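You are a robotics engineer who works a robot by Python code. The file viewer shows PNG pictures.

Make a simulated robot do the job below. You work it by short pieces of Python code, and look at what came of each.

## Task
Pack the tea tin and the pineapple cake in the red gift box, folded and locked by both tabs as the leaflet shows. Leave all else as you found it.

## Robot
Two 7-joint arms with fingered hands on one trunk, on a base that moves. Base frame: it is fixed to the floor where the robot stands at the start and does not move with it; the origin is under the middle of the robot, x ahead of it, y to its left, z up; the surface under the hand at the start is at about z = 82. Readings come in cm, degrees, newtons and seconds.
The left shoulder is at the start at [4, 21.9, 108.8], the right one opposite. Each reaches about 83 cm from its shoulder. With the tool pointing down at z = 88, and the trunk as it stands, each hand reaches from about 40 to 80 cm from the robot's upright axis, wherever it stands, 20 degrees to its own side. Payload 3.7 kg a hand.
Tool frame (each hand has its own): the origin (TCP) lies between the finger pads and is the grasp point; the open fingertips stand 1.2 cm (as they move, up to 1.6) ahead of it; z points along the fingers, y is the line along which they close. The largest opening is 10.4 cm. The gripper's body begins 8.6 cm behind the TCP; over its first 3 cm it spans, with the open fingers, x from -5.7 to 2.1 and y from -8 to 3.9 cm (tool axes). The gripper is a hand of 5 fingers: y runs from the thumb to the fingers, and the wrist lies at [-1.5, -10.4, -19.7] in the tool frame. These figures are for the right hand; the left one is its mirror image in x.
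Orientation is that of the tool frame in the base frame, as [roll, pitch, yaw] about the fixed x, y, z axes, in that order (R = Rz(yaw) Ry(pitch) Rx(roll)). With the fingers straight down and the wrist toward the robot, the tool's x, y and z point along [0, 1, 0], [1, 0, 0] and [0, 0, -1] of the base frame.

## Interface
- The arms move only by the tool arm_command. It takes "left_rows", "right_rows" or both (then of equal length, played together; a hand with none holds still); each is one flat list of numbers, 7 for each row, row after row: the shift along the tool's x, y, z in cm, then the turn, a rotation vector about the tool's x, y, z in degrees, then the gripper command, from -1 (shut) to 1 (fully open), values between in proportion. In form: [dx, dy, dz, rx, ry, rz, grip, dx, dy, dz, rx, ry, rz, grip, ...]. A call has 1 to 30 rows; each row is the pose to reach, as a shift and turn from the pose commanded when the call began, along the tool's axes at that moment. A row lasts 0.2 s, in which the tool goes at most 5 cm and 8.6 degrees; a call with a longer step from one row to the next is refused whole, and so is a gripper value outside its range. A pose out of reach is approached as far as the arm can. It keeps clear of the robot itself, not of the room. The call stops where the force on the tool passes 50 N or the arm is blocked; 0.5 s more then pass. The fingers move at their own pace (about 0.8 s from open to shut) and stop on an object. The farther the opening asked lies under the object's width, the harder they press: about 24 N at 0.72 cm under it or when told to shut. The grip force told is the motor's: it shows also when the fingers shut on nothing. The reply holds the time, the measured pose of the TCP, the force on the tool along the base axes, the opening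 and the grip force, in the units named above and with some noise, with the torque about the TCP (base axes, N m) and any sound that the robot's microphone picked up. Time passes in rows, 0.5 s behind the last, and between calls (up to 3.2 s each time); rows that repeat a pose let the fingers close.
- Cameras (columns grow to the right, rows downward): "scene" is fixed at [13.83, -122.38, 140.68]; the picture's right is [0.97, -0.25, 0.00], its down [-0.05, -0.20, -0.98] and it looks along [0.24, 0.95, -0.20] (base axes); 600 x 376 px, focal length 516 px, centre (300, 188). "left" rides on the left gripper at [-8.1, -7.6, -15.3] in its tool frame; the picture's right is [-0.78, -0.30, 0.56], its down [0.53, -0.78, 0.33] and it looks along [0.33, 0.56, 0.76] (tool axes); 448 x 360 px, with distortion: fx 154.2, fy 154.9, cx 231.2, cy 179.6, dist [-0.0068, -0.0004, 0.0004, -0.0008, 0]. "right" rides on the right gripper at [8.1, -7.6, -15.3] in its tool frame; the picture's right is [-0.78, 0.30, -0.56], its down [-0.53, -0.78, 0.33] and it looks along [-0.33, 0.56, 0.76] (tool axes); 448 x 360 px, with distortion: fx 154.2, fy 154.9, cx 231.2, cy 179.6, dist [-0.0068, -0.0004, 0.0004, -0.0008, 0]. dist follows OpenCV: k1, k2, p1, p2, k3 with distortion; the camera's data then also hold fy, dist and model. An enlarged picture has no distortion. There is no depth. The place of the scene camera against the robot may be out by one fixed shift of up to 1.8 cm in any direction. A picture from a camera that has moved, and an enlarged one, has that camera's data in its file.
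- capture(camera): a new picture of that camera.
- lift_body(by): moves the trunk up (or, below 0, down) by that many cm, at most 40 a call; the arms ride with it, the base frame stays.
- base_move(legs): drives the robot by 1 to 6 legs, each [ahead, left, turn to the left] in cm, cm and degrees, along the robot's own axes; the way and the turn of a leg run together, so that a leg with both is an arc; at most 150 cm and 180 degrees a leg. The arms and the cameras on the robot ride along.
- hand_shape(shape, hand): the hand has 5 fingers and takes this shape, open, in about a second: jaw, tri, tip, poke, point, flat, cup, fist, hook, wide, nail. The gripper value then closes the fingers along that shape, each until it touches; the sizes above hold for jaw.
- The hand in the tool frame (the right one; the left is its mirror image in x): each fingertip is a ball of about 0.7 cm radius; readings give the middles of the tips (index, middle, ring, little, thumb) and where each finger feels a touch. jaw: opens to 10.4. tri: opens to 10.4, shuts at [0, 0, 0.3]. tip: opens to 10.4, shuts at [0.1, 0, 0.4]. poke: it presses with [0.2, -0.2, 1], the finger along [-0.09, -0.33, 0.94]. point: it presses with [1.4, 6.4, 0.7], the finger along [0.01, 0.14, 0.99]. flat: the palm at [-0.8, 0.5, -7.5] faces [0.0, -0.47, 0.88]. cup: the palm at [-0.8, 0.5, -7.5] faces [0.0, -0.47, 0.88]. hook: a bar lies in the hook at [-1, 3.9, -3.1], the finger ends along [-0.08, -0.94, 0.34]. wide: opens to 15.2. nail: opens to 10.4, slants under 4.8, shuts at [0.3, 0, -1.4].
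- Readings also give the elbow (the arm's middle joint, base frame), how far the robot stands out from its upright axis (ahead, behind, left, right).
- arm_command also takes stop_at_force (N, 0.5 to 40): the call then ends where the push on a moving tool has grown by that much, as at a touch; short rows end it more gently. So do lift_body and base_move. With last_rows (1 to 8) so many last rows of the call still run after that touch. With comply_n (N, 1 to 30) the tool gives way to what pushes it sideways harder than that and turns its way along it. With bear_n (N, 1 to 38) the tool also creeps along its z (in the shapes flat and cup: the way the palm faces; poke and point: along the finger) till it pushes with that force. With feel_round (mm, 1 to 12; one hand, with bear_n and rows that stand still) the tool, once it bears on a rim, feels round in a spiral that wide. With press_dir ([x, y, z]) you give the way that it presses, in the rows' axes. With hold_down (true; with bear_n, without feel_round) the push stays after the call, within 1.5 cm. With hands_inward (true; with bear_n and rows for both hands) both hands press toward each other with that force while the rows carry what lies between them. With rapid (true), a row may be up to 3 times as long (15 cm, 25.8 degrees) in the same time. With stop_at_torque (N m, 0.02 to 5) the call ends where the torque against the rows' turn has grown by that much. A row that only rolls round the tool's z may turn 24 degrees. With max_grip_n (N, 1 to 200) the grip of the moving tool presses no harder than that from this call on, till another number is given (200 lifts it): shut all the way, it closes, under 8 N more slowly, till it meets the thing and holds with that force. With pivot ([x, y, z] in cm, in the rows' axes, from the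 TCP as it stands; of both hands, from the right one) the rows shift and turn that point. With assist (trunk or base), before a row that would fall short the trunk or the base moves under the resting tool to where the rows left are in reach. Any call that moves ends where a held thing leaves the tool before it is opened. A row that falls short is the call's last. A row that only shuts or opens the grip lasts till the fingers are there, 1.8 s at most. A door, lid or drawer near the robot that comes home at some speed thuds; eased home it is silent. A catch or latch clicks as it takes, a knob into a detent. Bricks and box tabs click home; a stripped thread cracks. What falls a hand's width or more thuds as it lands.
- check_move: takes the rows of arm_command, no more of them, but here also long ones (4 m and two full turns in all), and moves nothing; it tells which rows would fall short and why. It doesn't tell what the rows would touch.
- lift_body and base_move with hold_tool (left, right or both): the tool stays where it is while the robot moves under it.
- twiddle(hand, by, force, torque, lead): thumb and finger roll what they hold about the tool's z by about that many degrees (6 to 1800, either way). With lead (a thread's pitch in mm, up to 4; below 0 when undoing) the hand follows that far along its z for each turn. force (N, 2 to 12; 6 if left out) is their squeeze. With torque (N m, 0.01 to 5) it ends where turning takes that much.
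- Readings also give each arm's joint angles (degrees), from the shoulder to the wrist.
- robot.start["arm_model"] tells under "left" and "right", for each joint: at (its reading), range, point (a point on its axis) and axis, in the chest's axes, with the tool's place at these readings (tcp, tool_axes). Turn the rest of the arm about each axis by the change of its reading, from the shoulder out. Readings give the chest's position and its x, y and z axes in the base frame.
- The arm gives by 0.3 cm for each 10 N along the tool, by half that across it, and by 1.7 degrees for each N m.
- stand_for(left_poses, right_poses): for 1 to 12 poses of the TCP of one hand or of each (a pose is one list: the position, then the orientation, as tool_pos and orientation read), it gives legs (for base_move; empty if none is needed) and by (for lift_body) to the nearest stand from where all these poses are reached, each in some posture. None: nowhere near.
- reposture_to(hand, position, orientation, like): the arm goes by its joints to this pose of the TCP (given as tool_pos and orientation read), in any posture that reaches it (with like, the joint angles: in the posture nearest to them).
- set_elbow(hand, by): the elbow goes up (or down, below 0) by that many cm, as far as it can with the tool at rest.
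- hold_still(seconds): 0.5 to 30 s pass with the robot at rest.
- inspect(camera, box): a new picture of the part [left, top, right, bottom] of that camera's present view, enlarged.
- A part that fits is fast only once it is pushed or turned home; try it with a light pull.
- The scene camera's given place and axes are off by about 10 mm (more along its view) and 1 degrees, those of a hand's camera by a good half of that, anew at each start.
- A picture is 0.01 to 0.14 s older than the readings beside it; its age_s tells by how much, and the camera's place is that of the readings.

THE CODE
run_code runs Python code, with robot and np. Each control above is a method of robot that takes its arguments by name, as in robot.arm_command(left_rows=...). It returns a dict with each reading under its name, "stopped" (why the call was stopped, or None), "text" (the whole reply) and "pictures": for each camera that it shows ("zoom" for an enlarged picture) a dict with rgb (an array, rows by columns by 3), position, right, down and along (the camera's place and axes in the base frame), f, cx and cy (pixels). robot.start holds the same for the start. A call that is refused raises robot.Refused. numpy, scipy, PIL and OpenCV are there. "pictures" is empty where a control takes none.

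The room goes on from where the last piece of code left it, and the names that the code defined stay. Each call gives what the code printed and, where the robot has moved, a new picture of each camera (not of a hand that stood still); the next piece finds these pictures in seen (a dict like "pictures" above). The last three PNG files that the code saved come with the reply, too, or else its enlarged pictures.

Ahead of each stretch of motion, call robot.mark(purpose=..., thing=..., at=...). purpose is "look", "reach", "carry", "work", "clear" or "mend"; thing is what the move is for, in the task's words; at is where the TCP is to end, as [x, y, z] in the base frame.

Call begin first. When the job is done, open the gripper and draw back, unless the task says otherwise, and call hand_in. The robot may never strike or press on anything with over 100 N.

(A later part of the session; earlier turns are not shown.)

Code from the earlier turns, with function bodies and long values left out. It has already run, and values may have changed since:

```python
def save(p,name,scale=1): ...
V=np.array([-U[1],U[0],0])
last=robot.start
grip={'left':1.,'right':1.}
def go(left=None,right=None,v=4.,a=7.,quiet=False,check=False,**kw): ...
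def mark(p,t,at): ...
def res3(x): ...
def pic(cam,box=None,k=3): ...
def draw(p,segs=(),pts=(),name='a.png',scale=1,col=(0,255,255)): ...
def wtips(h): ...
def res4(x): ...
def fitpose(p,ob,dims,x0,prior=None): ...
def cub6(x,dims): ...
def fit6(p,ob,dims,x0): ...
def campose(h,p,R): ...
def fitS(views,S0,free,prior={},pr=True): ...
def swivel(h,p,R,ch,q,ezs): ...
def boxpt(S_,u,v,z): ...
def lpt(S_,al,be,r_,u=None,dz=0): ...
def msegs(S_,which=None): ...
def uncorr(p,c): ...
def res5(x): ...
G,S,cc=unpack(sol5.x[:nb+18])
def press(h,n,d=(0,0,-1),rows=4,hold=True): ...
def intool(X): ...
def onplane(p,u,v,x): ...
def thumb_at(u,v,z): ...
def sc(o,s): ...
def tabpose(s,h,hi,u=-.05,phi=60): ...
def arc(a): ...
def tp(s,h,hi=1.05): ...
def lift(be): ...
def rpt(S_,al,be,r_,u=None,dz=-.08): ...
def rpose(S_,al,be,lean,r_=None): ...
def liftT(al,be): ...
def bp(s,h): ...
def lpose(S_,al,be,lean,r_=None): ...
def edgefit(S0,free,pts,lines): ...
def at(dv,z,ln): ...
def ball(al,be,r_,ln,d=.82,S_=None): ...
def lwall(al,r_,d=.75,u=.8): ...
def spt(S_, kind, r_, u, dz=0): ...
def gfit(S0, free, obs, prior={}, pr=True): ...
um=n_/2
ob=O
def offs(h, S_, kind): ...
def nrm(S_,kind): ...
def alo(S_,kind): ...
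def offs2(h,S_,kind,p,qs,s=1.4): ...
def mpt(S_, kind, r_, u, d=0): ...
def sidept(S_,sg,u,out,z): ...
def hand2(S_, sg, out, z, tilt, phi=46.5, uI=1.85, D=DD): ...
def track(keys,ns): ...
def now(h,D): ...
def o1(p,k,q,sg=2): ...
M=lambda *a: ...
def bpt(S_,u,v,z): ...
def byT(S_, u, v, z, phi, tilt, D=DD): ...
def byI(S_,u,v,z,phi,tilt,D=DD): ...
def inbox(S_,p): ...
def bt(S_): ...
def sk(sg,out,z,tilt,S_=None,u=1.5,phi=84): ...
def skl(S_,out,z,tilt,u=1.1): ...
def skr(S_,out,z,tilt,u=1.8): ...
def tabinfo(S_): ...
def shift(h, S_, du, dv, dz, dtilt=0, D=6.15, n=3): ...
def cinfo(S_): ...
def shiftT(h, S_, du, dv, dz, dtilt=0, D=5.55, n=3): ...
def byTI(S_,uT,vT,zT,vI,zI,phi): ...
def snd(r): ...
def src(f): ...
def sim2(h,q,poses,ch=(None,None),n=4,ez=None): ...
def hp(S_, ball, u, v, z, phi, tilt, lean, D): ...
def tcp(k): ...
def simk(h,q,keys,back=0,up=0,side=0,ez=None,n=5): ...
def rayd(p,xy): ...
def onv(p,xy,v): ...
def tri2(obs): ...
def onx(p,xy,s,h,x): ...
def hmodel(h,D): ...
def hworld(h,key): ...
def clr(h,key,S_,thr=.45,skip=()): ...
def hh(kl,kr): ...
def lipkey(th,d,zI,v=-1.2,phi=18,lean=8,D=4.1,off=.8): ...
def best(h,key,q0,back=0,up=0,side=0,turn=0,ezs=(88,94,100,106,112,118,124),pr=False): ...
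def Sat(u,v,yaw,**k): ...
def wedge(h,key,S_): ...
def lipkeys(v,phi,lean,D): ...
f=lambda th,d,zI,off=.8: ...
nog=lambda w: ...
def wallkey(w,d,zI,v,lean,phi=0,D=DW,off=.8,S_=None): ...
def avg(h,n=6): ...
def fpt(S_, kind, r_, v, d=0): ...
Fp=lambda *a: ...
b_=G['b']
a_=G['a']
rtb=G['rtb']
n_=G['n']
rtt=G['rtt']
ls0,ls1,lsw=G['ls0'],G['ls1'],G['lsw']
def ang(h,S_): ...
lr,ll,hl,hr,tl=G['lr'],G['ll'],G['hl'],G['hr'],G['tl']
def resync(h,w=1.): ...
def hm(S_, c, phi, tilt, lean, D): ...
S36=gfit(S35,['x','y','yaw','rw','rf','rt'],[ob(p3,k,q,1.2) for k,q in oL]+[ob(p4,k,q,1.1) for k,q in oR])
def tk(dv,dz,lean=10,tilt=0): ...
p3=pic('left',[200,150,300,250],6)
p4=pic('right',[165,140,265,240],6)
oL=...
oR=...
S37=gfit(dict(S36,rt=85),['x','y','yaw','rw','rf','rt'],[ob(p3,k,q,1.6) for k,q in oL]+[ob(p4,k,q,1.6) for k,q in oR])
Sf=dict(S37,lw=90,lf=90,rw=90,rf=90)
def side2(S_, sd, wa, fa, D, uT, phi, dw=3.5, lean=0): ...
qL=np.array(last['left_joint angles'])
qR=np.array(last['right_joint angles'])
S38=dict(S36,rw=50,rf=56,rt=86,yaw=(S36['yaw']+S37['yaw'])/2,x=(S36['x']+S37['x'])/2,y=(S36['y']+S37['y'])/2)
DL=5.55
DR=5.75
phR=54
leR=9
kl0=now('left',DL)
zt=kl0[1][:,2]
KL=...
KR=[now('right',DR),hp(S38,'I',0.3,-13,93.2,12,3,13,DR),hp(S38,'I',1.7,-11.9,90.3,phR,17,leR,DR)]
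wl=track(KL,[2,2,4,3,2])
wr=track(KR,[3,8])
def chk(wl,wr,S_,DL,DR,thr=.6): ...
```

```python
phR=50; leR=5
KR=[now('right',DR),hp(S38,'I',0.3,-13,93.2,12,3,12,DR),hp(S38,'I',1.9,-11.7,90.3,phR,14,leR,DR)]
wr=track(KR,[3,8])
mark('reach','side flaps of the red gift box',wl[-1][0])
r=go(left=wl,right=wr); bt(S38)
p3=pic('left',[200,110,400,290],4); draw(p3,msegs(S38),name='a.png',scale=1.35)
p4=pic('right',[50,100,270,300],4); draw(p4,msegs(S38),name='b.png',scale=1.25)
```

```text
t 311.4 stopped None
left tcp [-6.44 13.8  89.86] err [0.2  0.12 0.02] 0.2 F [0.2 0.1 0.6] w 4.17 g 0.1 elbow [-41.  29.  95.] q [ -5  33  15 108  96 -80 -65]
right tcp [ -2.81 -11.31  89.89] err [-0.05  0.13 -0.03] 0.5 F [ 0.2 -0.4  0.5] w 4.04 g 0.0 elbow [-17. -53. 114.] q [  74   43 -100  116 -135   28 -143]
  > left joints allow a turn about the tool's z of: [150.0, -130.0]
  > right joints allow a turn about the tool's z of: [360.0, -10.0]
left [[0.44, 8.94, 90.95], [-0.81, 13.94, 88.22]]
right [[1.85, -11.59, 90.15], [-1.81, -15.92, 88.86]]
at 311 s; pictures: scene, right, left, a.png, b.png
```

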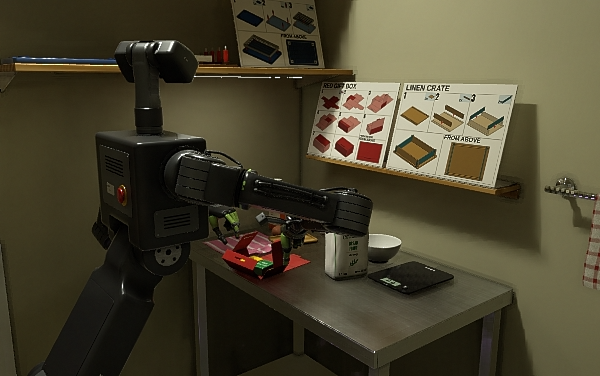

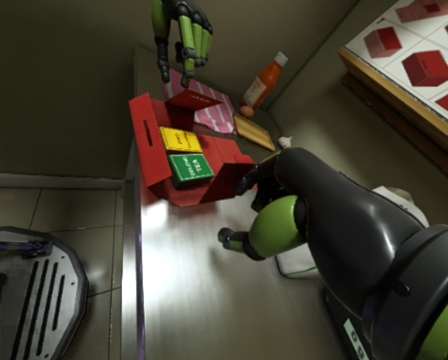

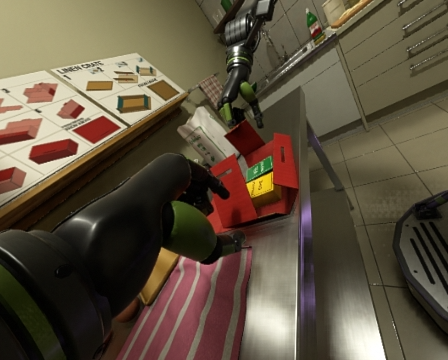

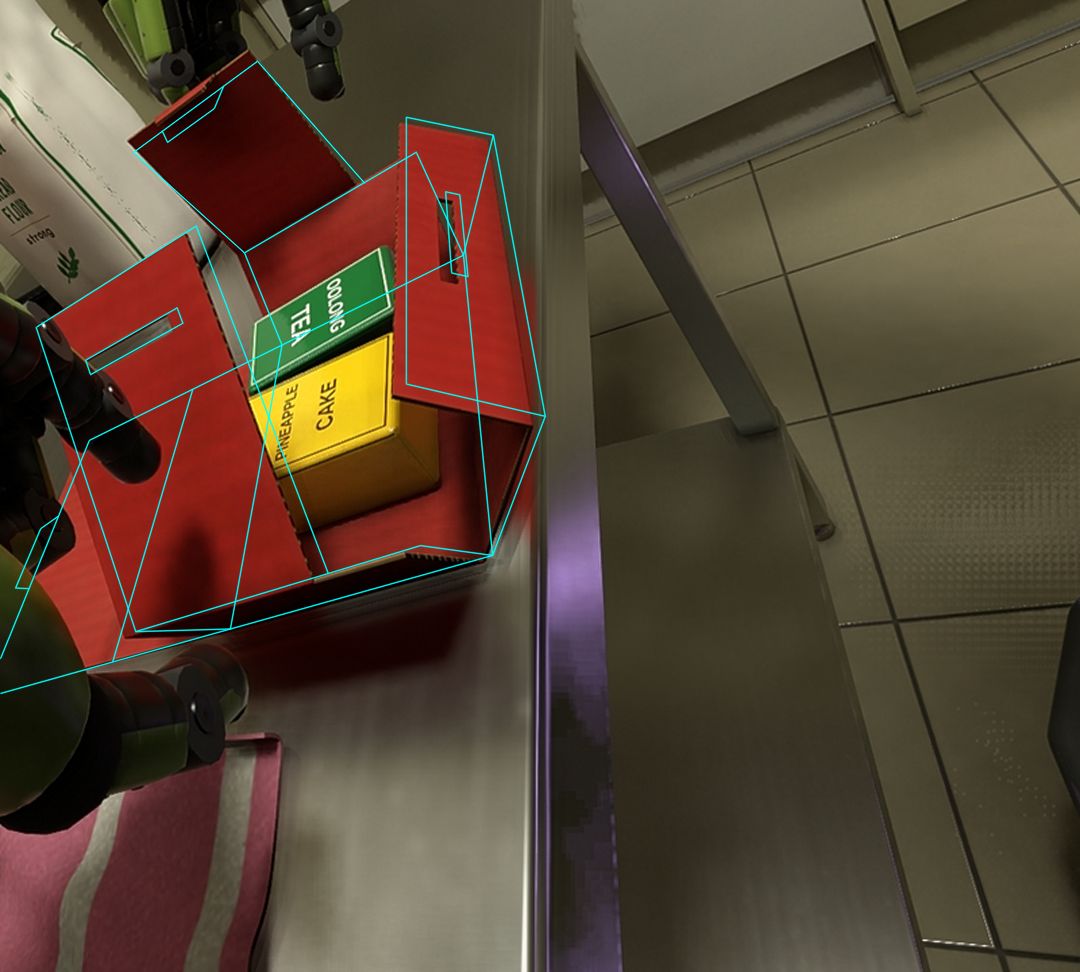

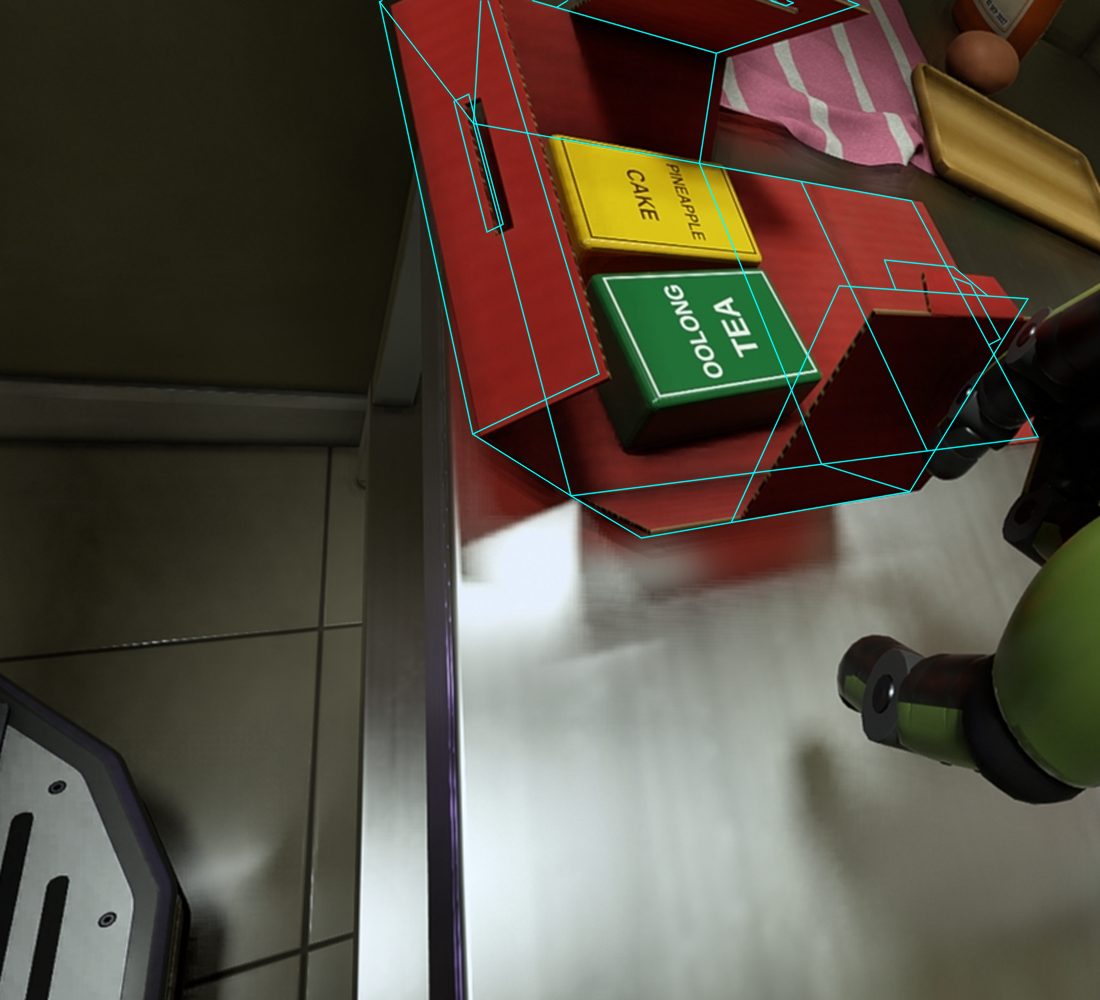

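```python
oL=[(M('R',lr,a_,0),(129,140)),(M('R',lr,-a_+n_,0),(248,52)),(Fp('Lip',G['lip'],b_,0),(392,398)),(Fp('Lip',G['lip'],-b_,0),(399,124)),(Fp('Lip',0,b_,-.08),(531,424)),(M('L',ll,-a_+n_,-.08),(186,234)),(M('L',0,a_,-.08),(126,637)),(M('L',0,-a_+n_,-.08),(313,582)),(M('LW',hl,-a_,0),(408,554))]
oR=[(M('R',lr,-a_+n_,0),(872,312)),(M('RW',hr,-a_,0),(651,531)),(Fp('Lip',G['lip'],-b_,0),(608,379)),(Fp('Lid',G['lid'],b_,.08),(922,203)),(M('RT',tl,um-rtt,-.08),(922,273)),(M('L',ll,a_,.08),(868,13)),(M('R',lr,a_,0),(1029,318))]
S39=gfit(S38,['x','y','yaw','rw','rf','lw','lf','fw','fl'],[ob(p3,k,q,1.35) for k,q in oL]+[ob(p4,k,q,1.25) for k,q in oR]); bt(S39); cinfo(S39)
resync('left',.5); resync('right',.5)
def li(v,z,t,u=0.1): return hp(S39,'I',u,v,z,-76,t,0,DL)
def ri(v,z,t,u=2.0): return hp(S39,'I',u,v,z,phR,t,leR,DR)
KL=[now('left',DL),li(8.0,89.9,30),li(6.6,88.6,29),li(5.6,87.45,24),li(4.5,87.5,22.5),li(3.35,87.55,20)]
KR=[now('right',DR),ri(-9.6,90.2,16),ri(-7.8,89.6,20),ri(-6.6,88.45,21),ri(-5.5,88.7,22),ri(-4.4,88.8,22)]
ST=[dict(lw=58,lf=76,rw=56,rf=58),dict(lw=64,lf=90,rw=64,rf=78),dict(lw=63,lf=113,rw=62,rf=96),dict(lw=76,lf=102,rw=75,rf=87),dict(lw=89,lf=91,rw=89,rf=72)]
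for kl,kr,st in zip(KL[1:],KR[1:],ST):
    S_=dict(S39,**st); T=lambda k: inbox(S39,k[0]-k[1][:,1]*k[2]).round(2).tolist()
    print(T(kl),T(kr),clr('left',kl,S_,.35),'|',clr('right',kr,S_,.35),'|',hh(kl,kr)); tabinfo(S_)
simk('right',np.array(last['right_joint angles']),KR[1:]); simk('left',np.array(last['left_joint angles']),KL[1:])
wl=nog(track(KL,[2,3,3,3,3])); wr=nog(track(KR,[2,3,3,3,3])); go(left=wl,right=wr,check=True)
```

```text
x=38.05 y=32.31 yaw=30.56 rw=52.64 rf=45.64 lw=55.81 lf=75.82 fw=50.01 fl=84.53 | centre [-4.29  2.34 82.2 ] turn 7.1 [0.0, 0.7, 0.9, -0.2, 0.3, -1.0, 0.6, 0.9, 0.5, -0.6, -0.6, 0.8, -0.4, -0.4, 0.2, -0.3, -1.6, 0.2, -0.4, -0.9, 0.2, -1.0, 1.5, -0.4, -2.0, 0.6, -1.5, 0.8, -0.9, 0.2, 14.7, 0.9]
left [[0.0, 8.99, 90.95], [-1.29, 13.99, 88.22]]
right [[1.57, -11.52, 90.15], [-2.06, -15.88, 88.86]]
L index r 4.56 d 2.46; L thumb r 8.63 d 1.86; R index r 4.06 d 1.64; R thumb r 10.39 d 2.48; 
[-1.05, 12.67, 87.12] [-1.54, -13.83, 88.62]  | RF:idx0=0.25 | idx0-idx0 16.2
hinge along left flap 16.98 above it -7.52; tip along left flap 15.94 above it -7.02; slot 7.35..7.81
[-1.07, 11.31, 85.91] [-1.46, -11.94, 87.63] LF:idx0=-0.05 |  | idx0-idx0 13.1
hinge along left flap 14.09 above it -1.50; tip along left flap 13.02 above it -1.93; slot 7.35..7.81
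[-1.12, 10.52, 85.19] [-1.44, -10.71, 86.39] LF:idx0=0.11 | RW:thb0=0.09 RF:idx0=-0.08 RF:thb0=0.09 | idx0-idx0 10.8
hinge along left flap 12.66 above it 2.08; tip along left flap 12.08 above it 1.08; slot 7.35..7.81
[-1.14, 9.48, 85.38] [-1.42, -9.58, 86.55] LW:thb0=0.23 LF:idx0=-0.06 | RW:thb0=-0.03 RF:thb0=-0.03 RF:idx0=0.01 | idx0-idx0 8.6
hinge along left flap 10.41 above it 2.13; tip along left flap 9.94 above it 1.07; slot 7.35..7.81
[-1.16, 8.41, 85.65] [-1.42, -8.48, 86.65] LW:thb0=-0.04 LF:idx0=0.00 | RW:thb0=0.01 RF:idx0=-0.10 RF:thb0=0.03 | idx0-idx0 6.3
hinge along left flap 8.19 above it 2.64; tip along left flap 7.74 above it 1.58; slot 7.35..7.81
0 [  71.   40.  -98.  115. -139.   29. -140.] err 0.0 elbow [-16. -52. 112.] wrist [ -8. -24. 106.]
1 [  64.   39.  -94.  114. -148.   27. -138.] err 0.01 elbow [-17. -51. 110.] wrist [ -9. -23. 104.]
2 [  61.   37.  -93.  112. -151.   27. -137.] err 0.0 elbow [-17. -50. 108.] wrist [ -9. -22. 102.]
3 [  59.   35.  -91.  112. -153.   28. -136.] err 0.0 elbow [-17. -49. 107.] wrist [-10. -21. 102.]
4 [  59.   33.  -91.  111. -154.   29. -136.] err 0.0 elbow [-17. -48. 107.] wrist [-10. -20. 102.]
0 [ -4.  32.  13. 105.  96. -80. -68.] err 0.0 elbow [-40.  28.  94.] wrist [-12.  31. 101.]
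1 [ -4.  30.  11. 105.  93. -79. -68.] err 0.0 elbow [-40.  28.  94.] wrist [-11.  29. 100.]
2 [ -3.  31.   7. 107.  87. -78. -64.] err 0.01 elbow [-39.  28.  94.] wrist [-11.  27. 100.]
3 [ -2.  31.   5. 109.  85. -77. -61.] err 0.0 elbow [-39.  28.  94.] wrist [-11.  26. 101.]
4 [ -0.  31.   3. 111.  81. -77. -57.] err 0.0 elbow [-38.  28.  94.] wrist [-10.  24. 102.]
14 rows every row is in reach
left fingertips at the last pose, as now bent (base frame): [[36.4, 35.1, 87.4], [33.7, 39.1, 91.1], [34.4, 40.6, 91.9], [35.0, 41.6, 92.4], [32.6, 38.9, 85.6]]
right fingertips at the last pose, as now bent (base frame): [[42.0, 29.5, 88.7], [42.4, 24.5, 92.2], [44.1, 23.7, 92.7], [45.1, 23.2, 93.2], [41.1, 24.2, 86.6]]
at 311 s; pictures: scene
```

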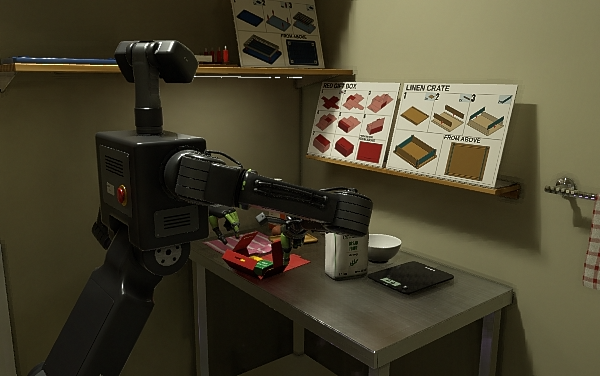

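```python
KR=[now('right',DR),ri(-9.6,90.2,16),ri(-7.8,89.5,20),ri(-6.6,88.35,22),ri(-5.5,88.5,23),ri(-4.42,88.5,23)]
wr=nog(track(KR,[2,3,3,3,3]))
mark('work','side walls and flaps of the red gift box',wr[-1][0])
r=go(left=wl,right=wr); bt(S39); print(r.get('left_touch'),r.get('right_touch'))
S40=dict(S39,lw=89,lf=91,rw=89,rf=77)
p3=pic('left',[200,130,330,260],6); save(p3,'a.png',1.4)
p4=pic('right',[120,100,260,240],6); save(p4,'b.png',1.3)
p2=pic('scene',[215,225,305,290],6); save(p2,'c.png',2.)
```

```text
t 314.6 stopped None
left tcp [-5.73  8.05 86.88] err [-0.15 -0.17 -0.03] 0.3 F [-0.3  0.  -0.4] w 4.17 g 0.0 elbow [-38.  28.  94.] q [  0  31   2 112  81 -77 -56]
right tcp [-3.22 -4.08 87.74] err [0.02 0.07 0.06] 0.4 F [ 0.6 -0.7 -0.6] w 4.07 g 0.0 elbow [-17. -49. 106.] q [  57   34  -90  111 -156   29 -136]
  > left joints allow a turn about the tool's z of: [170.0, -100.0]
  > right joints allow a turn about the tool's z of: [20.0, -90.0]
left [[-0.05, 3.04, 87.52], [-1.3, 8.43, 85.64]]
right [[2.01, -4.36, 88.43], [-1.46, -8.5, 86.28]]
None None
at 315 s; pictures: scene, right, left, a.png, b.png, c.png
```

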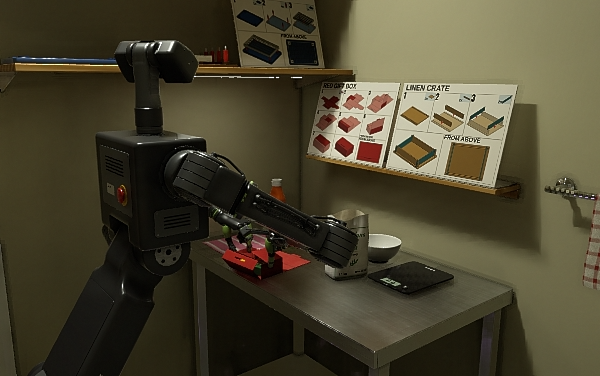

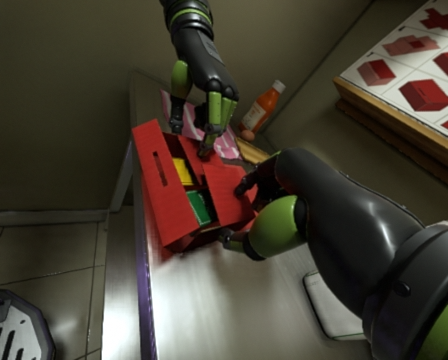

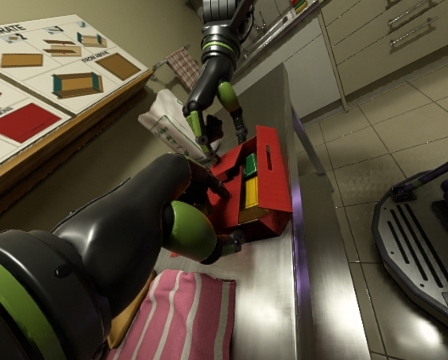

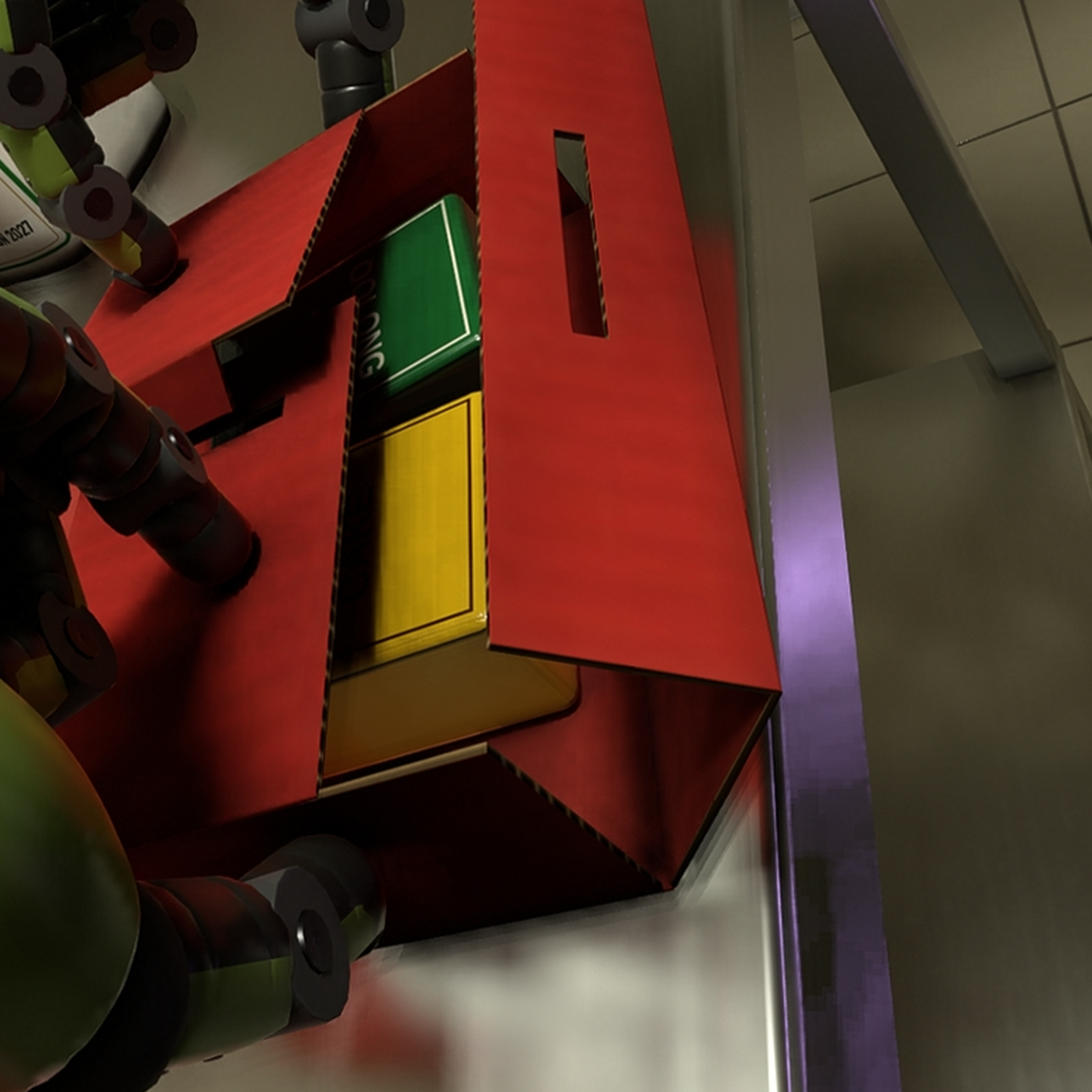

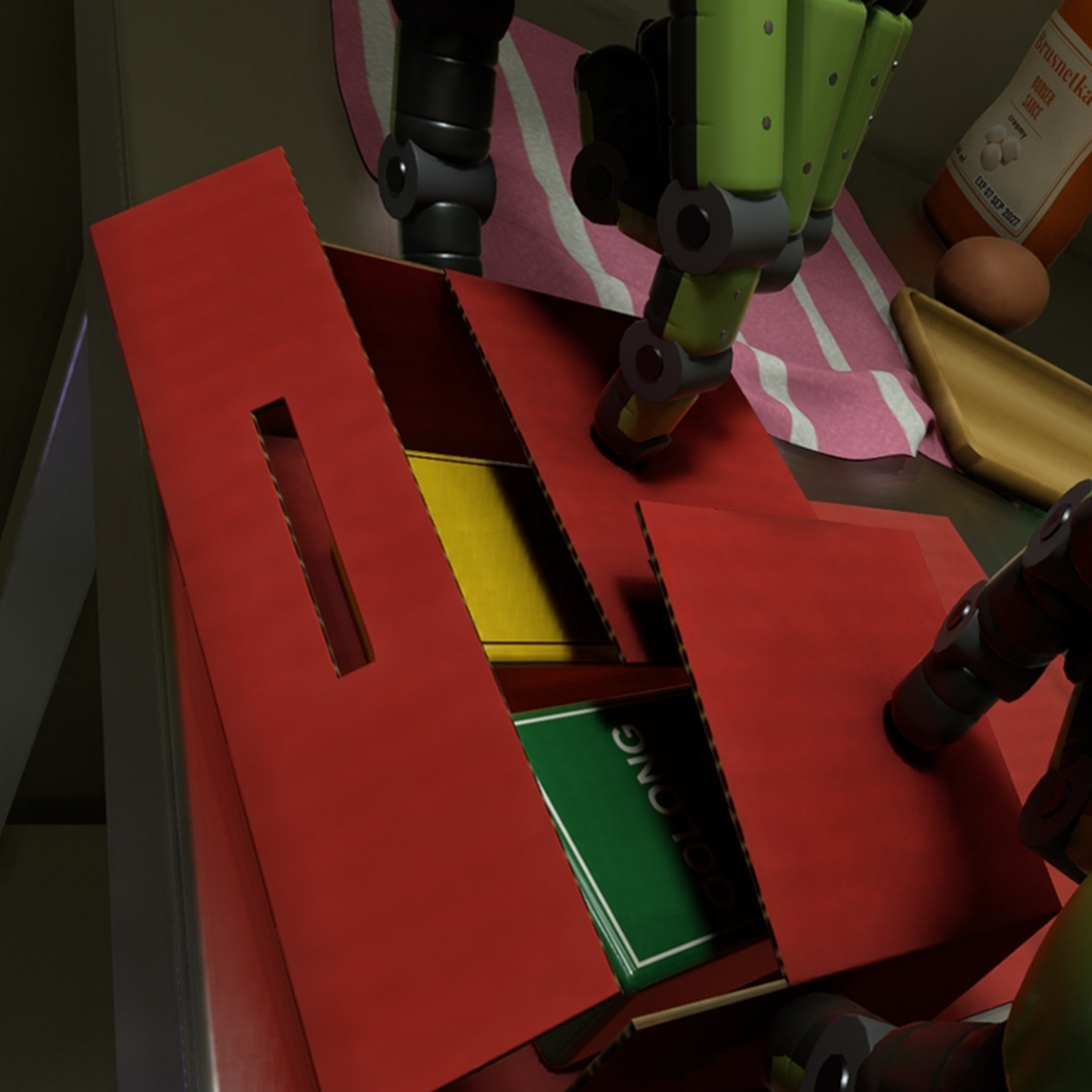

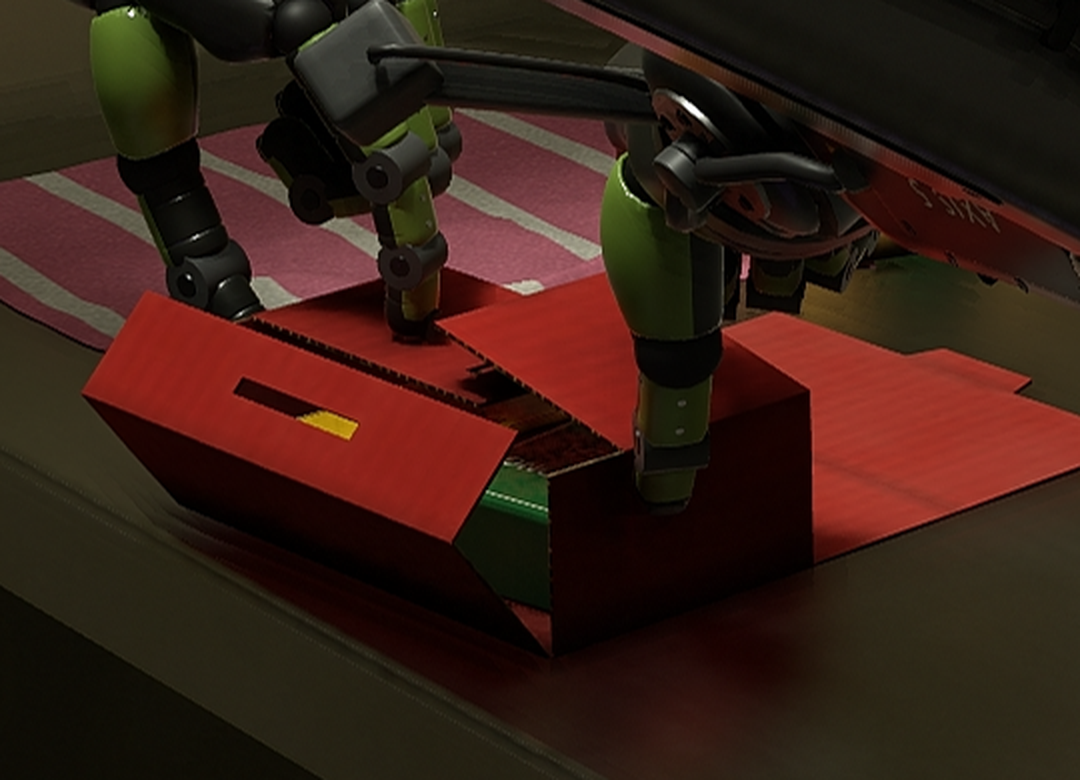

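```python
oL=[(M('R',lr,-a_+n_,0),(290,301)),(M('R',0,-a_+n_,-.08),(360,110)),(M('RW',hr,-a_,0),(467,52)),(M('RT',0,um-rtb,-.08),(213,341)),(M('RT',tl,um-rtt,-.08),(229,410)),(M('L',ll,-a_+n_,-.08),(353,296)),(M('L',ls0,um-lsw,-.08),(282,414)),(M('L',ls1,um-lsw,-.08),(284,397)),(M('L',0,-a_+n_,-.08),(316,797)),(M('LW',hl,-a_,0),(487,748)),(M('LW',0,-a_,-.08),(670,890)),(Fp('Lip',0,b_,-.08),(780,691)),(Fp('Lip',G['lip'],b_,-.08),(490,646))]
oR=[(M('R',lr,-a_+n_,-.08),(641,501)),(M('R',lr,a_,-.08),(914,532)),(M('R',0,a_,-.08),(1062,908)),(M('R',0,-a_+n_,-.08),(788,984)),(M('RW',hr,-a_,0),(634,1024)),(M('L',ll,-a_+n_,-.08),(624,661)),(M('L',0,-a_+n_,-.08),(449,270)),(Fp('Lip',0,b_,-.08),(90,227)),(Fp('Lid',G['lid'],b_,.08),(948,517))]
S40=gfit(S40,['x','y','yaw','rw','rf','lw','lf','rt','fw','fl'],[ob(p3,k,q,1.4) for k,q in oL]+[ob(p4,k,q,1.3) for k,q in oR],prior={'rt':(86,2)}); bt(S40); cinfo(S40); tabinfo(S40)
for rf in (80,82,84,86,88,90): print(rf,end=' '); tabinfo(dict(S40,rf=rf))
```

```text
x=38.09 y=32.24 yaw=30.34 rw=90.34 rf=77.40 lw=88.10 lf=91.70 rt=83.05 fw=49.64 fl=86.20 | centre [-4.29  2.27 82.2 ] turn 6.9 [0.5, -0.8, 3.7, -0.2, 1.9, 0.3, 0.3, 0.0, 2.2, -3.0, 1.5, 1.0, -0.1, 1.0, 0.1, 0.0, 0.1, -3.6, -1.0, -0.5, -4.7, 0.4, 0.1, -1.3, 1.2, 0.3, 0.9, 0.4, -0.1, 0.5, -1.2, -0.2, 0.5, -2.1, 0.9, -1.3, 2.0, -4.7, -0.6, -0.4, 2.1, -0.8, -2.2, 1.3, -1.5]
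left [[-0.06, 3.11, 87.52], [-1.33, 8.49, 85.64]]
right [[2.03, -4.28, 88.43], [-1.43, -8.43, 86.28]]
L index r 4.65 d 0.81; L thumb r 3.55 d 0.77; R index r 3.55 d 0.83; R thumb r 4.16 d 0.85; 
hinge along left flap 7.92 above it 1.76; tip along left flap 7.54 above it 0.67; slot 7.35..7.81
80 hinge along left flap 7.85 above it 1.42; tip along left flap 7.52 above it 0.32; slot 7.35..7.81
82 hinge along left flap 7.81 above it 1.16; tip along left flap 7.52 above it 0.04; slot 7.35..7.81
84 hinge along left flap 7.78 above it 0.90; tip along left flap 7.52 above it -0.23; slot 7.35..7.81
86 hinge along left flap 7.76 above it 0.63; tip along left flap 7.54 above it -0.50; slot 7.35..7.81
88 hinge along left flap 7.75 above it 0.37; tip along left flap 7.57 above it -0.77; slot 7.35..7.81
90 hinge along left flap 7.74 above it 0.10; tip along left flap 7.60 above it -1.04; slot 7.35..7.81
at 315 s; pictures: none, as the robot has not moved
```

```python
w=shiftT('right',S40,0,.04,0,-10,D=DR,n=5)
mark('work','side tab of the red gift box',w[0])
r=go(right=[w]); snd(r); bt(S40)
p3=pic('left',[200,130,330,260],6); save(p3,'a.png',1.4)
p2=pic('scene',[215,225,305,290],6); save(p2,'c.png',2.)
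```

```text
t 316.2 stopped None
right tcp [-3.26 -3.94 87.22] err [-0.09 -0.03 -0.  ] 0.3 F [ 0.2 -0.4  2.5] w 4.07 g 0.0 elbow [-14. -46. 110.] q [  67   29  -96  109 -142   36 -138]
  > right_touch: [[0.01, 3.04, 1.2], -, -, -, -]
  > right joints allow a turn about the tool's z of: [360.0, -20.0]
SOUND {} []
left [[-0.08, 3.11, 87.52], [-1.36, 8.49, 85.64]]
right [[2.09, -3.95, 87.46], [-1.56, -8.48, 86.24]]
at 316 s; pictures: scene, right, a.png, c.png
```

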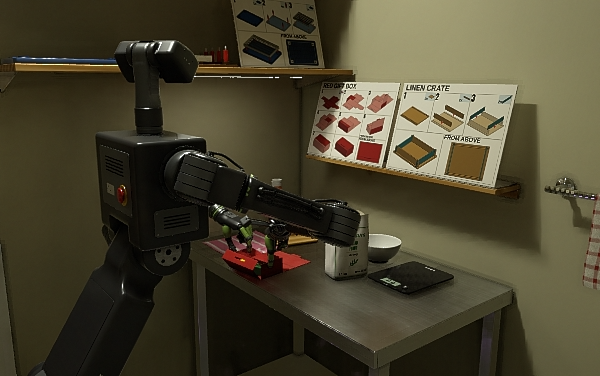

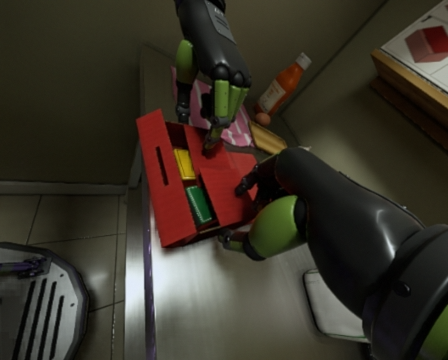

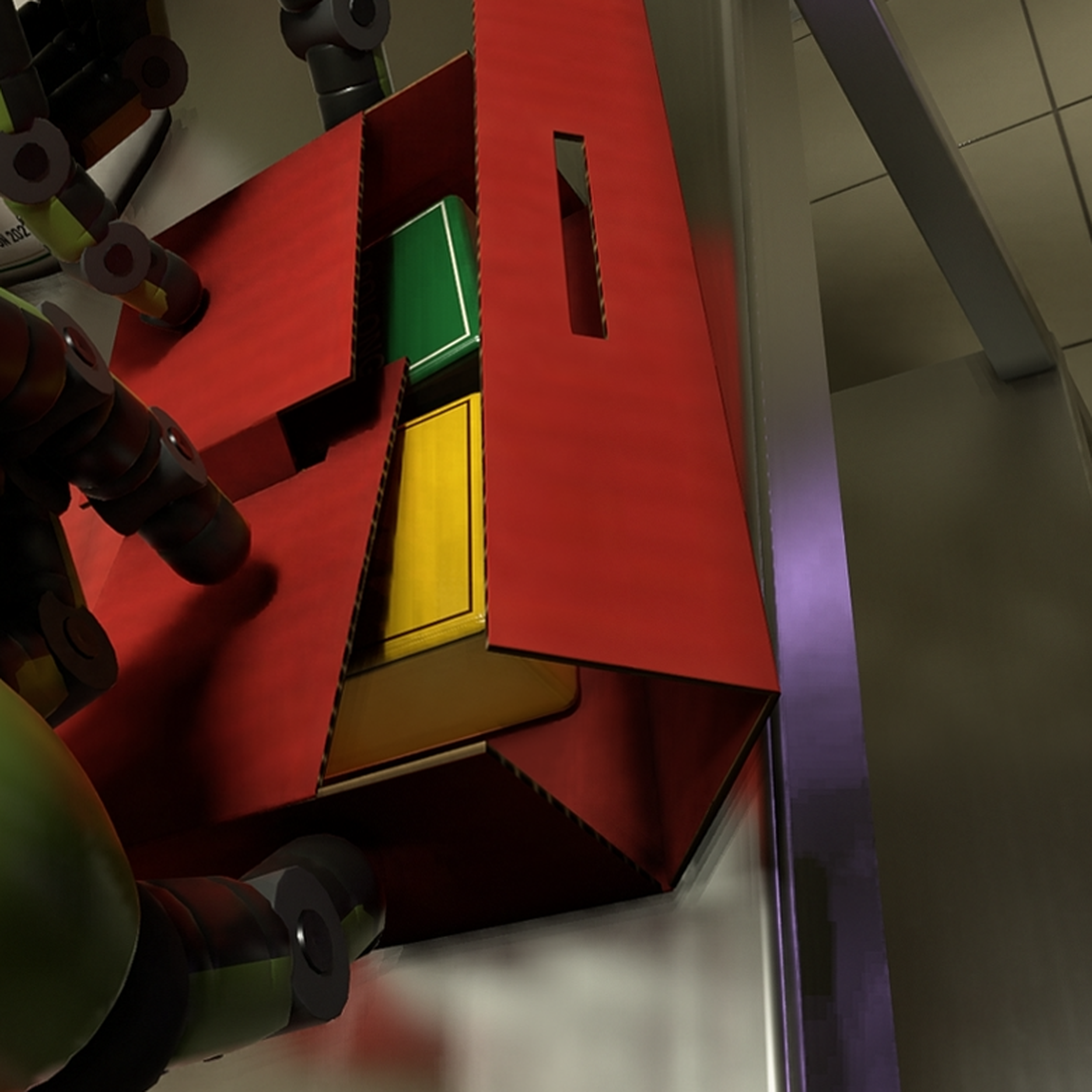

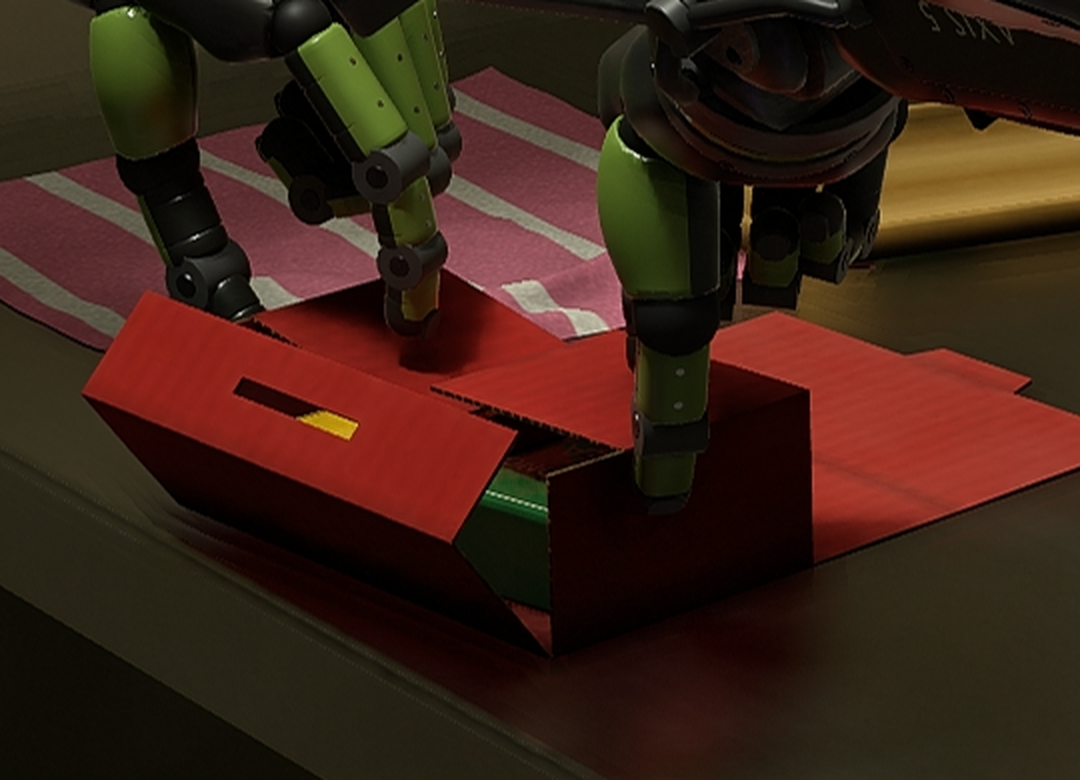

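```python
q3=pic('left',[208,168,252,198],6); save(q3,'a.png',4.)
oL=[(M('R',lr,-a_+n_,-.08),(350,376)),(M('R',0,-a_+n_,-.08),(362,112)),(M('RW',hr,-a_,0),(467,55)),(M('RT',0,um-rtb,-.08),(276,412)),(M('L',ll,-a_+n_,-.08),(405,357)),(M('L',ls0,um-lsw,-.08),(327,460)),(M('L',0,-a_+n_,-.08),(316,797)),(M('LW',hl,-a_,0),(486,747)),(M('LW',0,-a_,-.08),(670,890))]
S41=gfit(S40,['rw','rf','lw','lf'],[ob(p3,k,q,1.4) for k,q in oL]); tabinfo(S41); cinfo(S41)
pts=[mpt(S41,'RT',tl,um-rtt,-.08),mpt(S41,'RT',0,um-rtb,-.08),mpt(S41,'L',ls0,um-lsw,-.08),mpt(S41,'L',ls1,um-lsw,-.08)]
draw(q3,[],pts,name='b.png',scale=4)
```

```text
rw=90.95 rf=90.27 lw=88.06 lf=101.30 | centre [-4.29  2.27 82.2 ] turn 6.9 [0.0, -1.8, 2.5, 0.4, 1.8, 0.2, 0.3, 0.7, 0.0, 0.3, -2.0, 0.4, -0.5, -3.5, -1.4, 0.6, -5.4, 1.0]
hinge along left flap 7.59 above it 1.26; tip along left flap 7.66 above it 0.11; slot 7.35..7.81
L index r 4.45 d 1.57; L thumb r 3.56 d 0.77; R index r 3.56 d 0.66; R thumb r 4.12 d 0.94;
at 316 s; pictures: a.png, b.png
```

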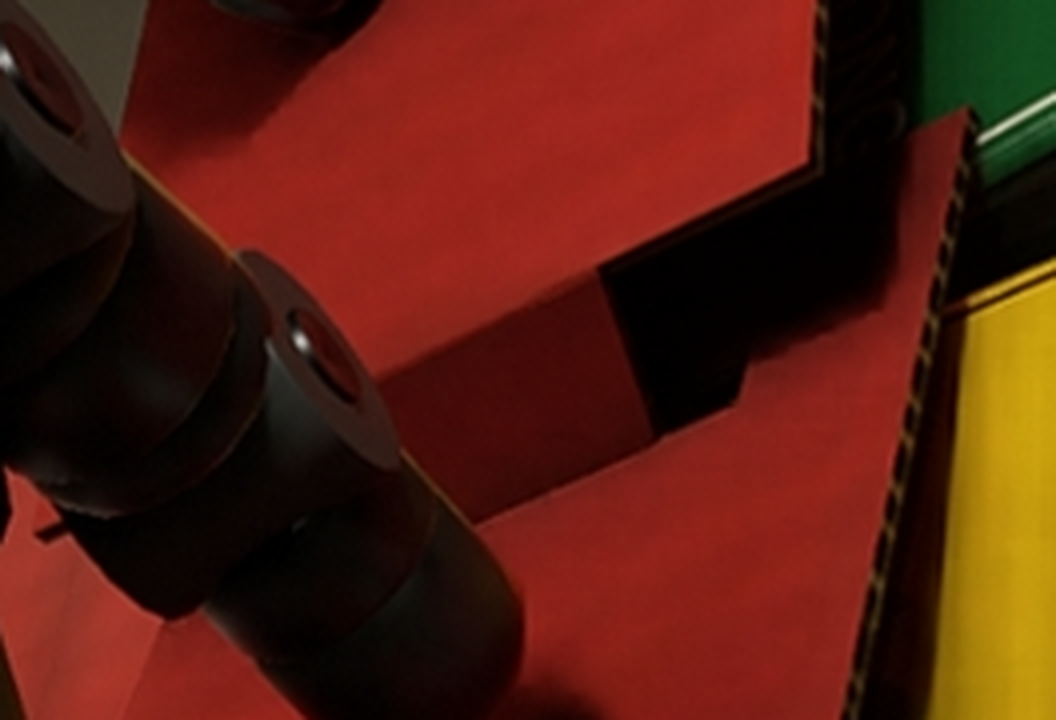

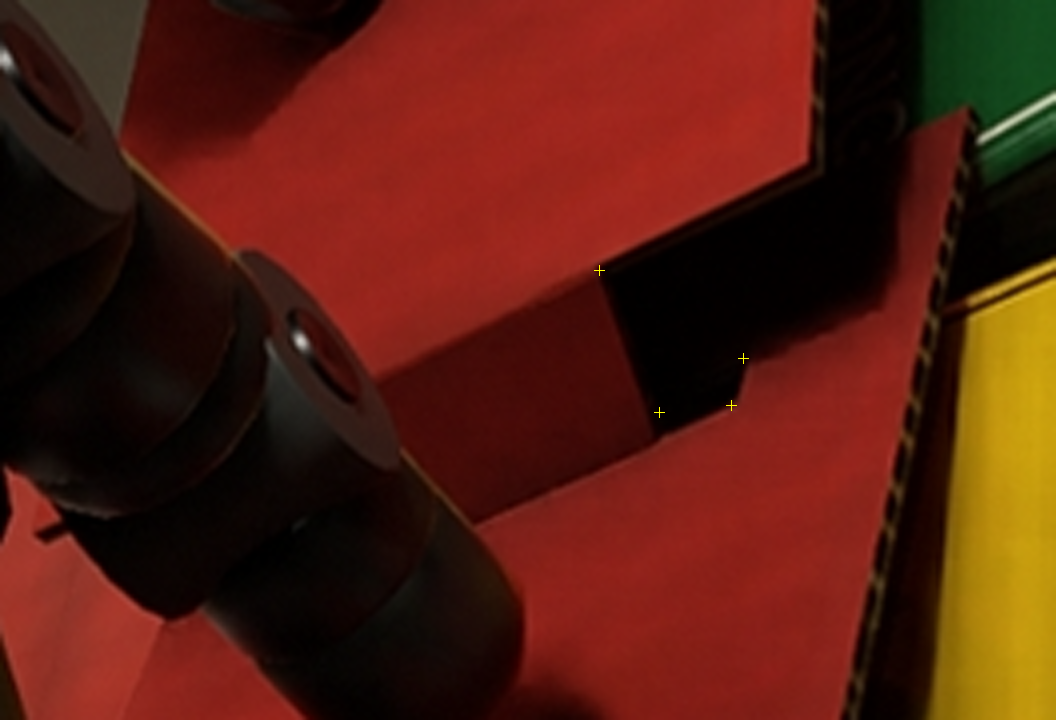

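```python
w=shift('right',S41,0,-.3,0,0,D=DR,n=3)
mark('work','side tab of the red gift box',w[0])
r=go(right=[w]); snd(r); bt(S41)
q3=pic('left',[208,158,262,198],6); save(q3,'a.png',3.4)
```

```text
t 317.7 stopped None
right tcp [-3.2  -4.19 87.33] err [-0.05  0.02  0.11] 0.3 F [-0.7  1.1  2.8] w 4.24 g 0.1 elbow [-14. -47. 110.] q [  67   30  -96  109 -142   35 -139]
  > right_touch: [[-0.21, 3.14, 1.24], -, -, -, -]
  > right joints allow a turn about the tool's z of: [360.0, -20.0]
  > heard: click
SOUND {'heard': 'click'} ['heard: click']
left [[-0.08, 3.13, 87.54], [-1.37, 8.5, 85.65]]
right [[2.13, -4.2, 87.57], [-1.52, -8.73, 86.35]]
at 318 s; pictures: scene, a.png
```

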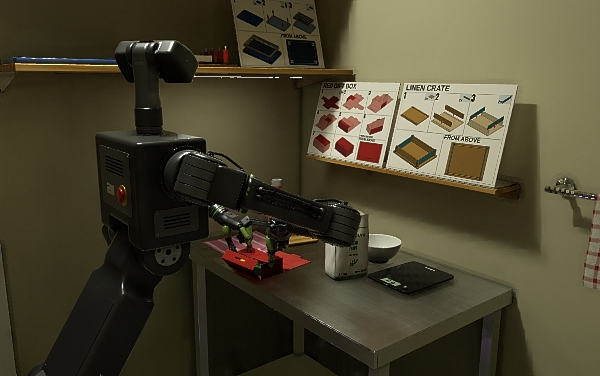

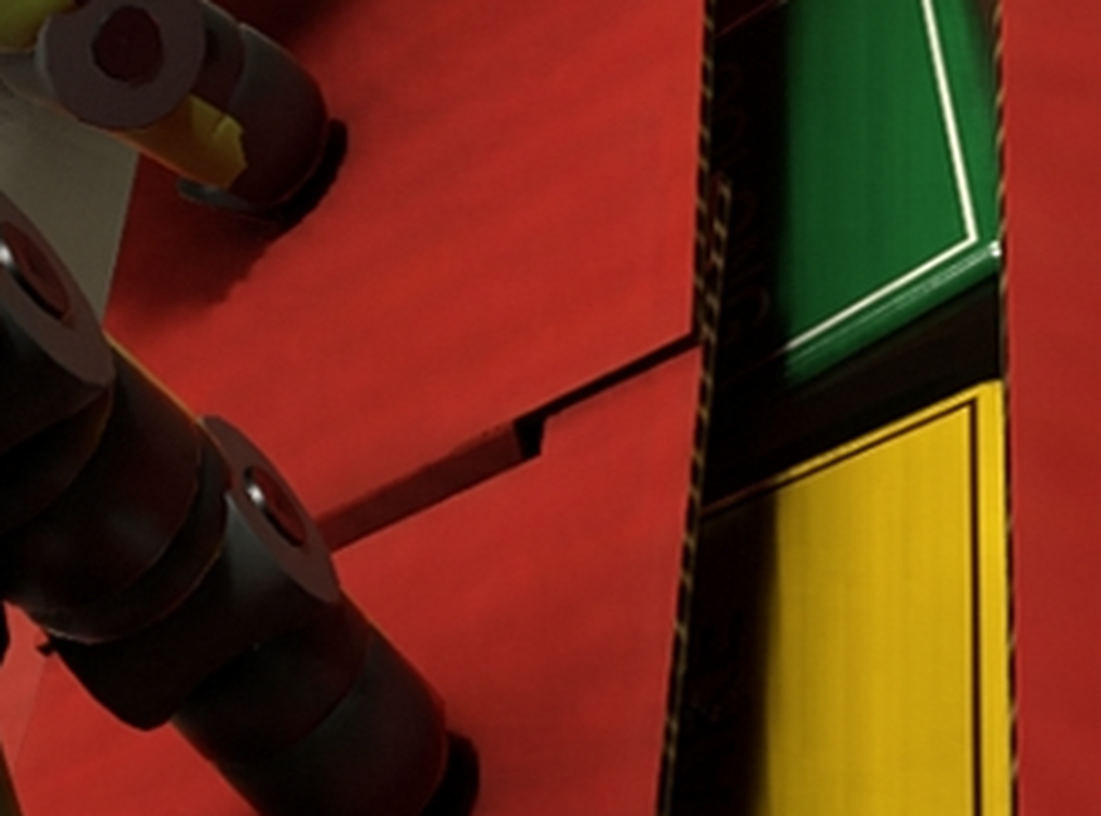

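```python
S42=dict(S41,lw=88,lf=92,rw=88,rf=92,rt=83)
qn2=np.array([70,-4,-92,55,-115,50,-120.])
for du,dv in ((0,0),(-.8,-1.5)):
  Sx=Sat(-4.29+du,2.27+dv,6.9)
  for up in (0,-5):
    for lean in (15,25):
        print(du,dv,up,lean,best('right',hp(Sx,'I',19.4,-.5,83.8,0,-21,lean,4.1),qn2,up=up,ezs=(100,106,112)))
resync('left',.5); resync('right',.5)
DW=11.5
kw1=hp(S42,'T',-8.5,5.6,84.3,0,19,-32,DW)
KL=[now('left',DL),hp(S42,'T',-1.6,9.6,86.9,-74,20,-2,DL),hp(S42,'T',-6.2,10.6,87.3,-42,18,-16,8.5),hp(S42,'T',-9.6,9.0,85.4,-14,18,-28,DW),kw1]
KR=[now('right',DR),hp(S42,'T',-1.5,-9.6,88.4,48,12,6,DR),hp(S42,'I',9.5,-2.8,90.2,22,5,12,4.1),hp(S42,'I',15,0,87,3,0,17,4.1),hp(S42,'I',15,0,83.4,0,0,18,4.1)]
wl=track(KL,[2,5,5,3]); wr=track(KR,[2,5,4,4])
def chk2(wl,wr,S_,thr=.6):
    Dg=lambda g:(g+1)*5.2+1.4
    for i in range(max(len(wl),len(wr))):
        o=[]
        for w,h in ((wl[min(i,len(wl)-1)],'left'),(wr[min(i,len(wr)-1)],'right')):
            D=Dg(w[2] if w[2] is not None else grip[h]); o.append((w[0]+w[1]@np.array([0,D/2,.33]),w[1],D))
        print(i,clr('left',o[0],S_,thr),'|',clr('right',o[1],S_,thr),'|',hh(*o))
chk2(wl,wr,S42)
simk('left',np.array(last['left_joint angles']),KL[1:]); go(left=wl,right=wr,check=True)
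```

```text
0 0 0 15 (1, [70, -22, -66, 16, -123, 60, -143], [-13, -19, 112], [11, -3, 106])
0 0 0 25 (12, [73, -11, -93, 32, -93, 50, -133], [-11, -25, 112], [11, -6, 105])
0 0 -5 15 (6, [70, -17, -59, 30, -130, 70, -138], [-12, -22, 107], [11, -3, 106])
0 0 -5 25 (15, [72, -8, -76, 41, -109, 60, -129], [-10, -26, 107], [11, -6, 105])
-0.8 -1.5 0 15 (11, [73, -12, -88, 33, -106, 59, -132], [-11, -24, 112], [10, -5, 106])
-0.8 -1.5 0 25 (18, [74, -5, -94, 42, -96, 49, -127], [-10, -28, 112], [10, -8, 105])
-0.8 -1.5 -5 15 (13, [72, -10, -72, 41, -120, 69, -131], [-11, -25, 107], [10, -5, 106])
-0.8 -1.5 -5 25 (20, [73, -3, -80, 49, -108, 60, -125], [-10, -29, 107], [10, -8, 105])
0 LW:thb0=0.47 LF:thb0=0.52 |  | idx0-idx0 7.3
1  |  | idx0-idx0 8.5
2  |  | idx0-idx0 8.8
3  |  | idx0-idx0 9.1
4  |  | idx0-idx0 9.7
5  |  | idx0-thb0 9.8
6  |  | idx0-thb0 9.8
7  |  | idx0-thb0 9.7
8  |  | idx0-thb0 9.8
9  |  | idx0-thb0 9.8
10  |  | idx0-thb0 10.1
11  |  | idx0-thb0 10.0
12  |  | idx0-thb1 9.5
13  |  | idx0-thb1 9.0
14 LF:idx0=0.51 FW:thb0=0.54 Lip:thb0=0.54 | Lid:idx0=0.41 Lid:thb0=0.50 table:idx0=0.58 | idx0-thb1 8.4
0 [ -0.  32.   4. 112.  83. -79. -54.] err 0.0 elbow [-38.  28.  94.] wrist [-10.  25. 103.]
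1 [-14.  27.  13. 125.  71. -70. -25.] err 0.0 elbow [-45.  26.  93.] wrist [-17.  25. 103.]
2 [-25.  12.  18. 131.  58. -61. -11.] err 0.0 elbow [-51.  19.  92.] wrist [-23.  22. 100.]
3 [-26.  -1.  15. 132.  44. -53.  -7.] err 0.0 elbow [-53.  11.  92.] wrist [-24.  17.  98.]
15 rows every row is in reach
left fingertips at the last pose, as now bent (base frame): [[34.9, 36.8, 87.0], [29.4, 37.7, 89.6], [28.3, 39.1, 89.4], [27.6, 40.2, 89.3], [30.2, 34.1, 85.2]]
right fingertips at the last pose, as now bent (base frame): [[51.8, 40.2, 83.3], [50.1, 36.6, 87.9], [50.8, 34.8, 88.1], [51.4, 33.7, 88.5], [46.7, 37.2, 83.4]]
at 318 s; pictures: scene
```

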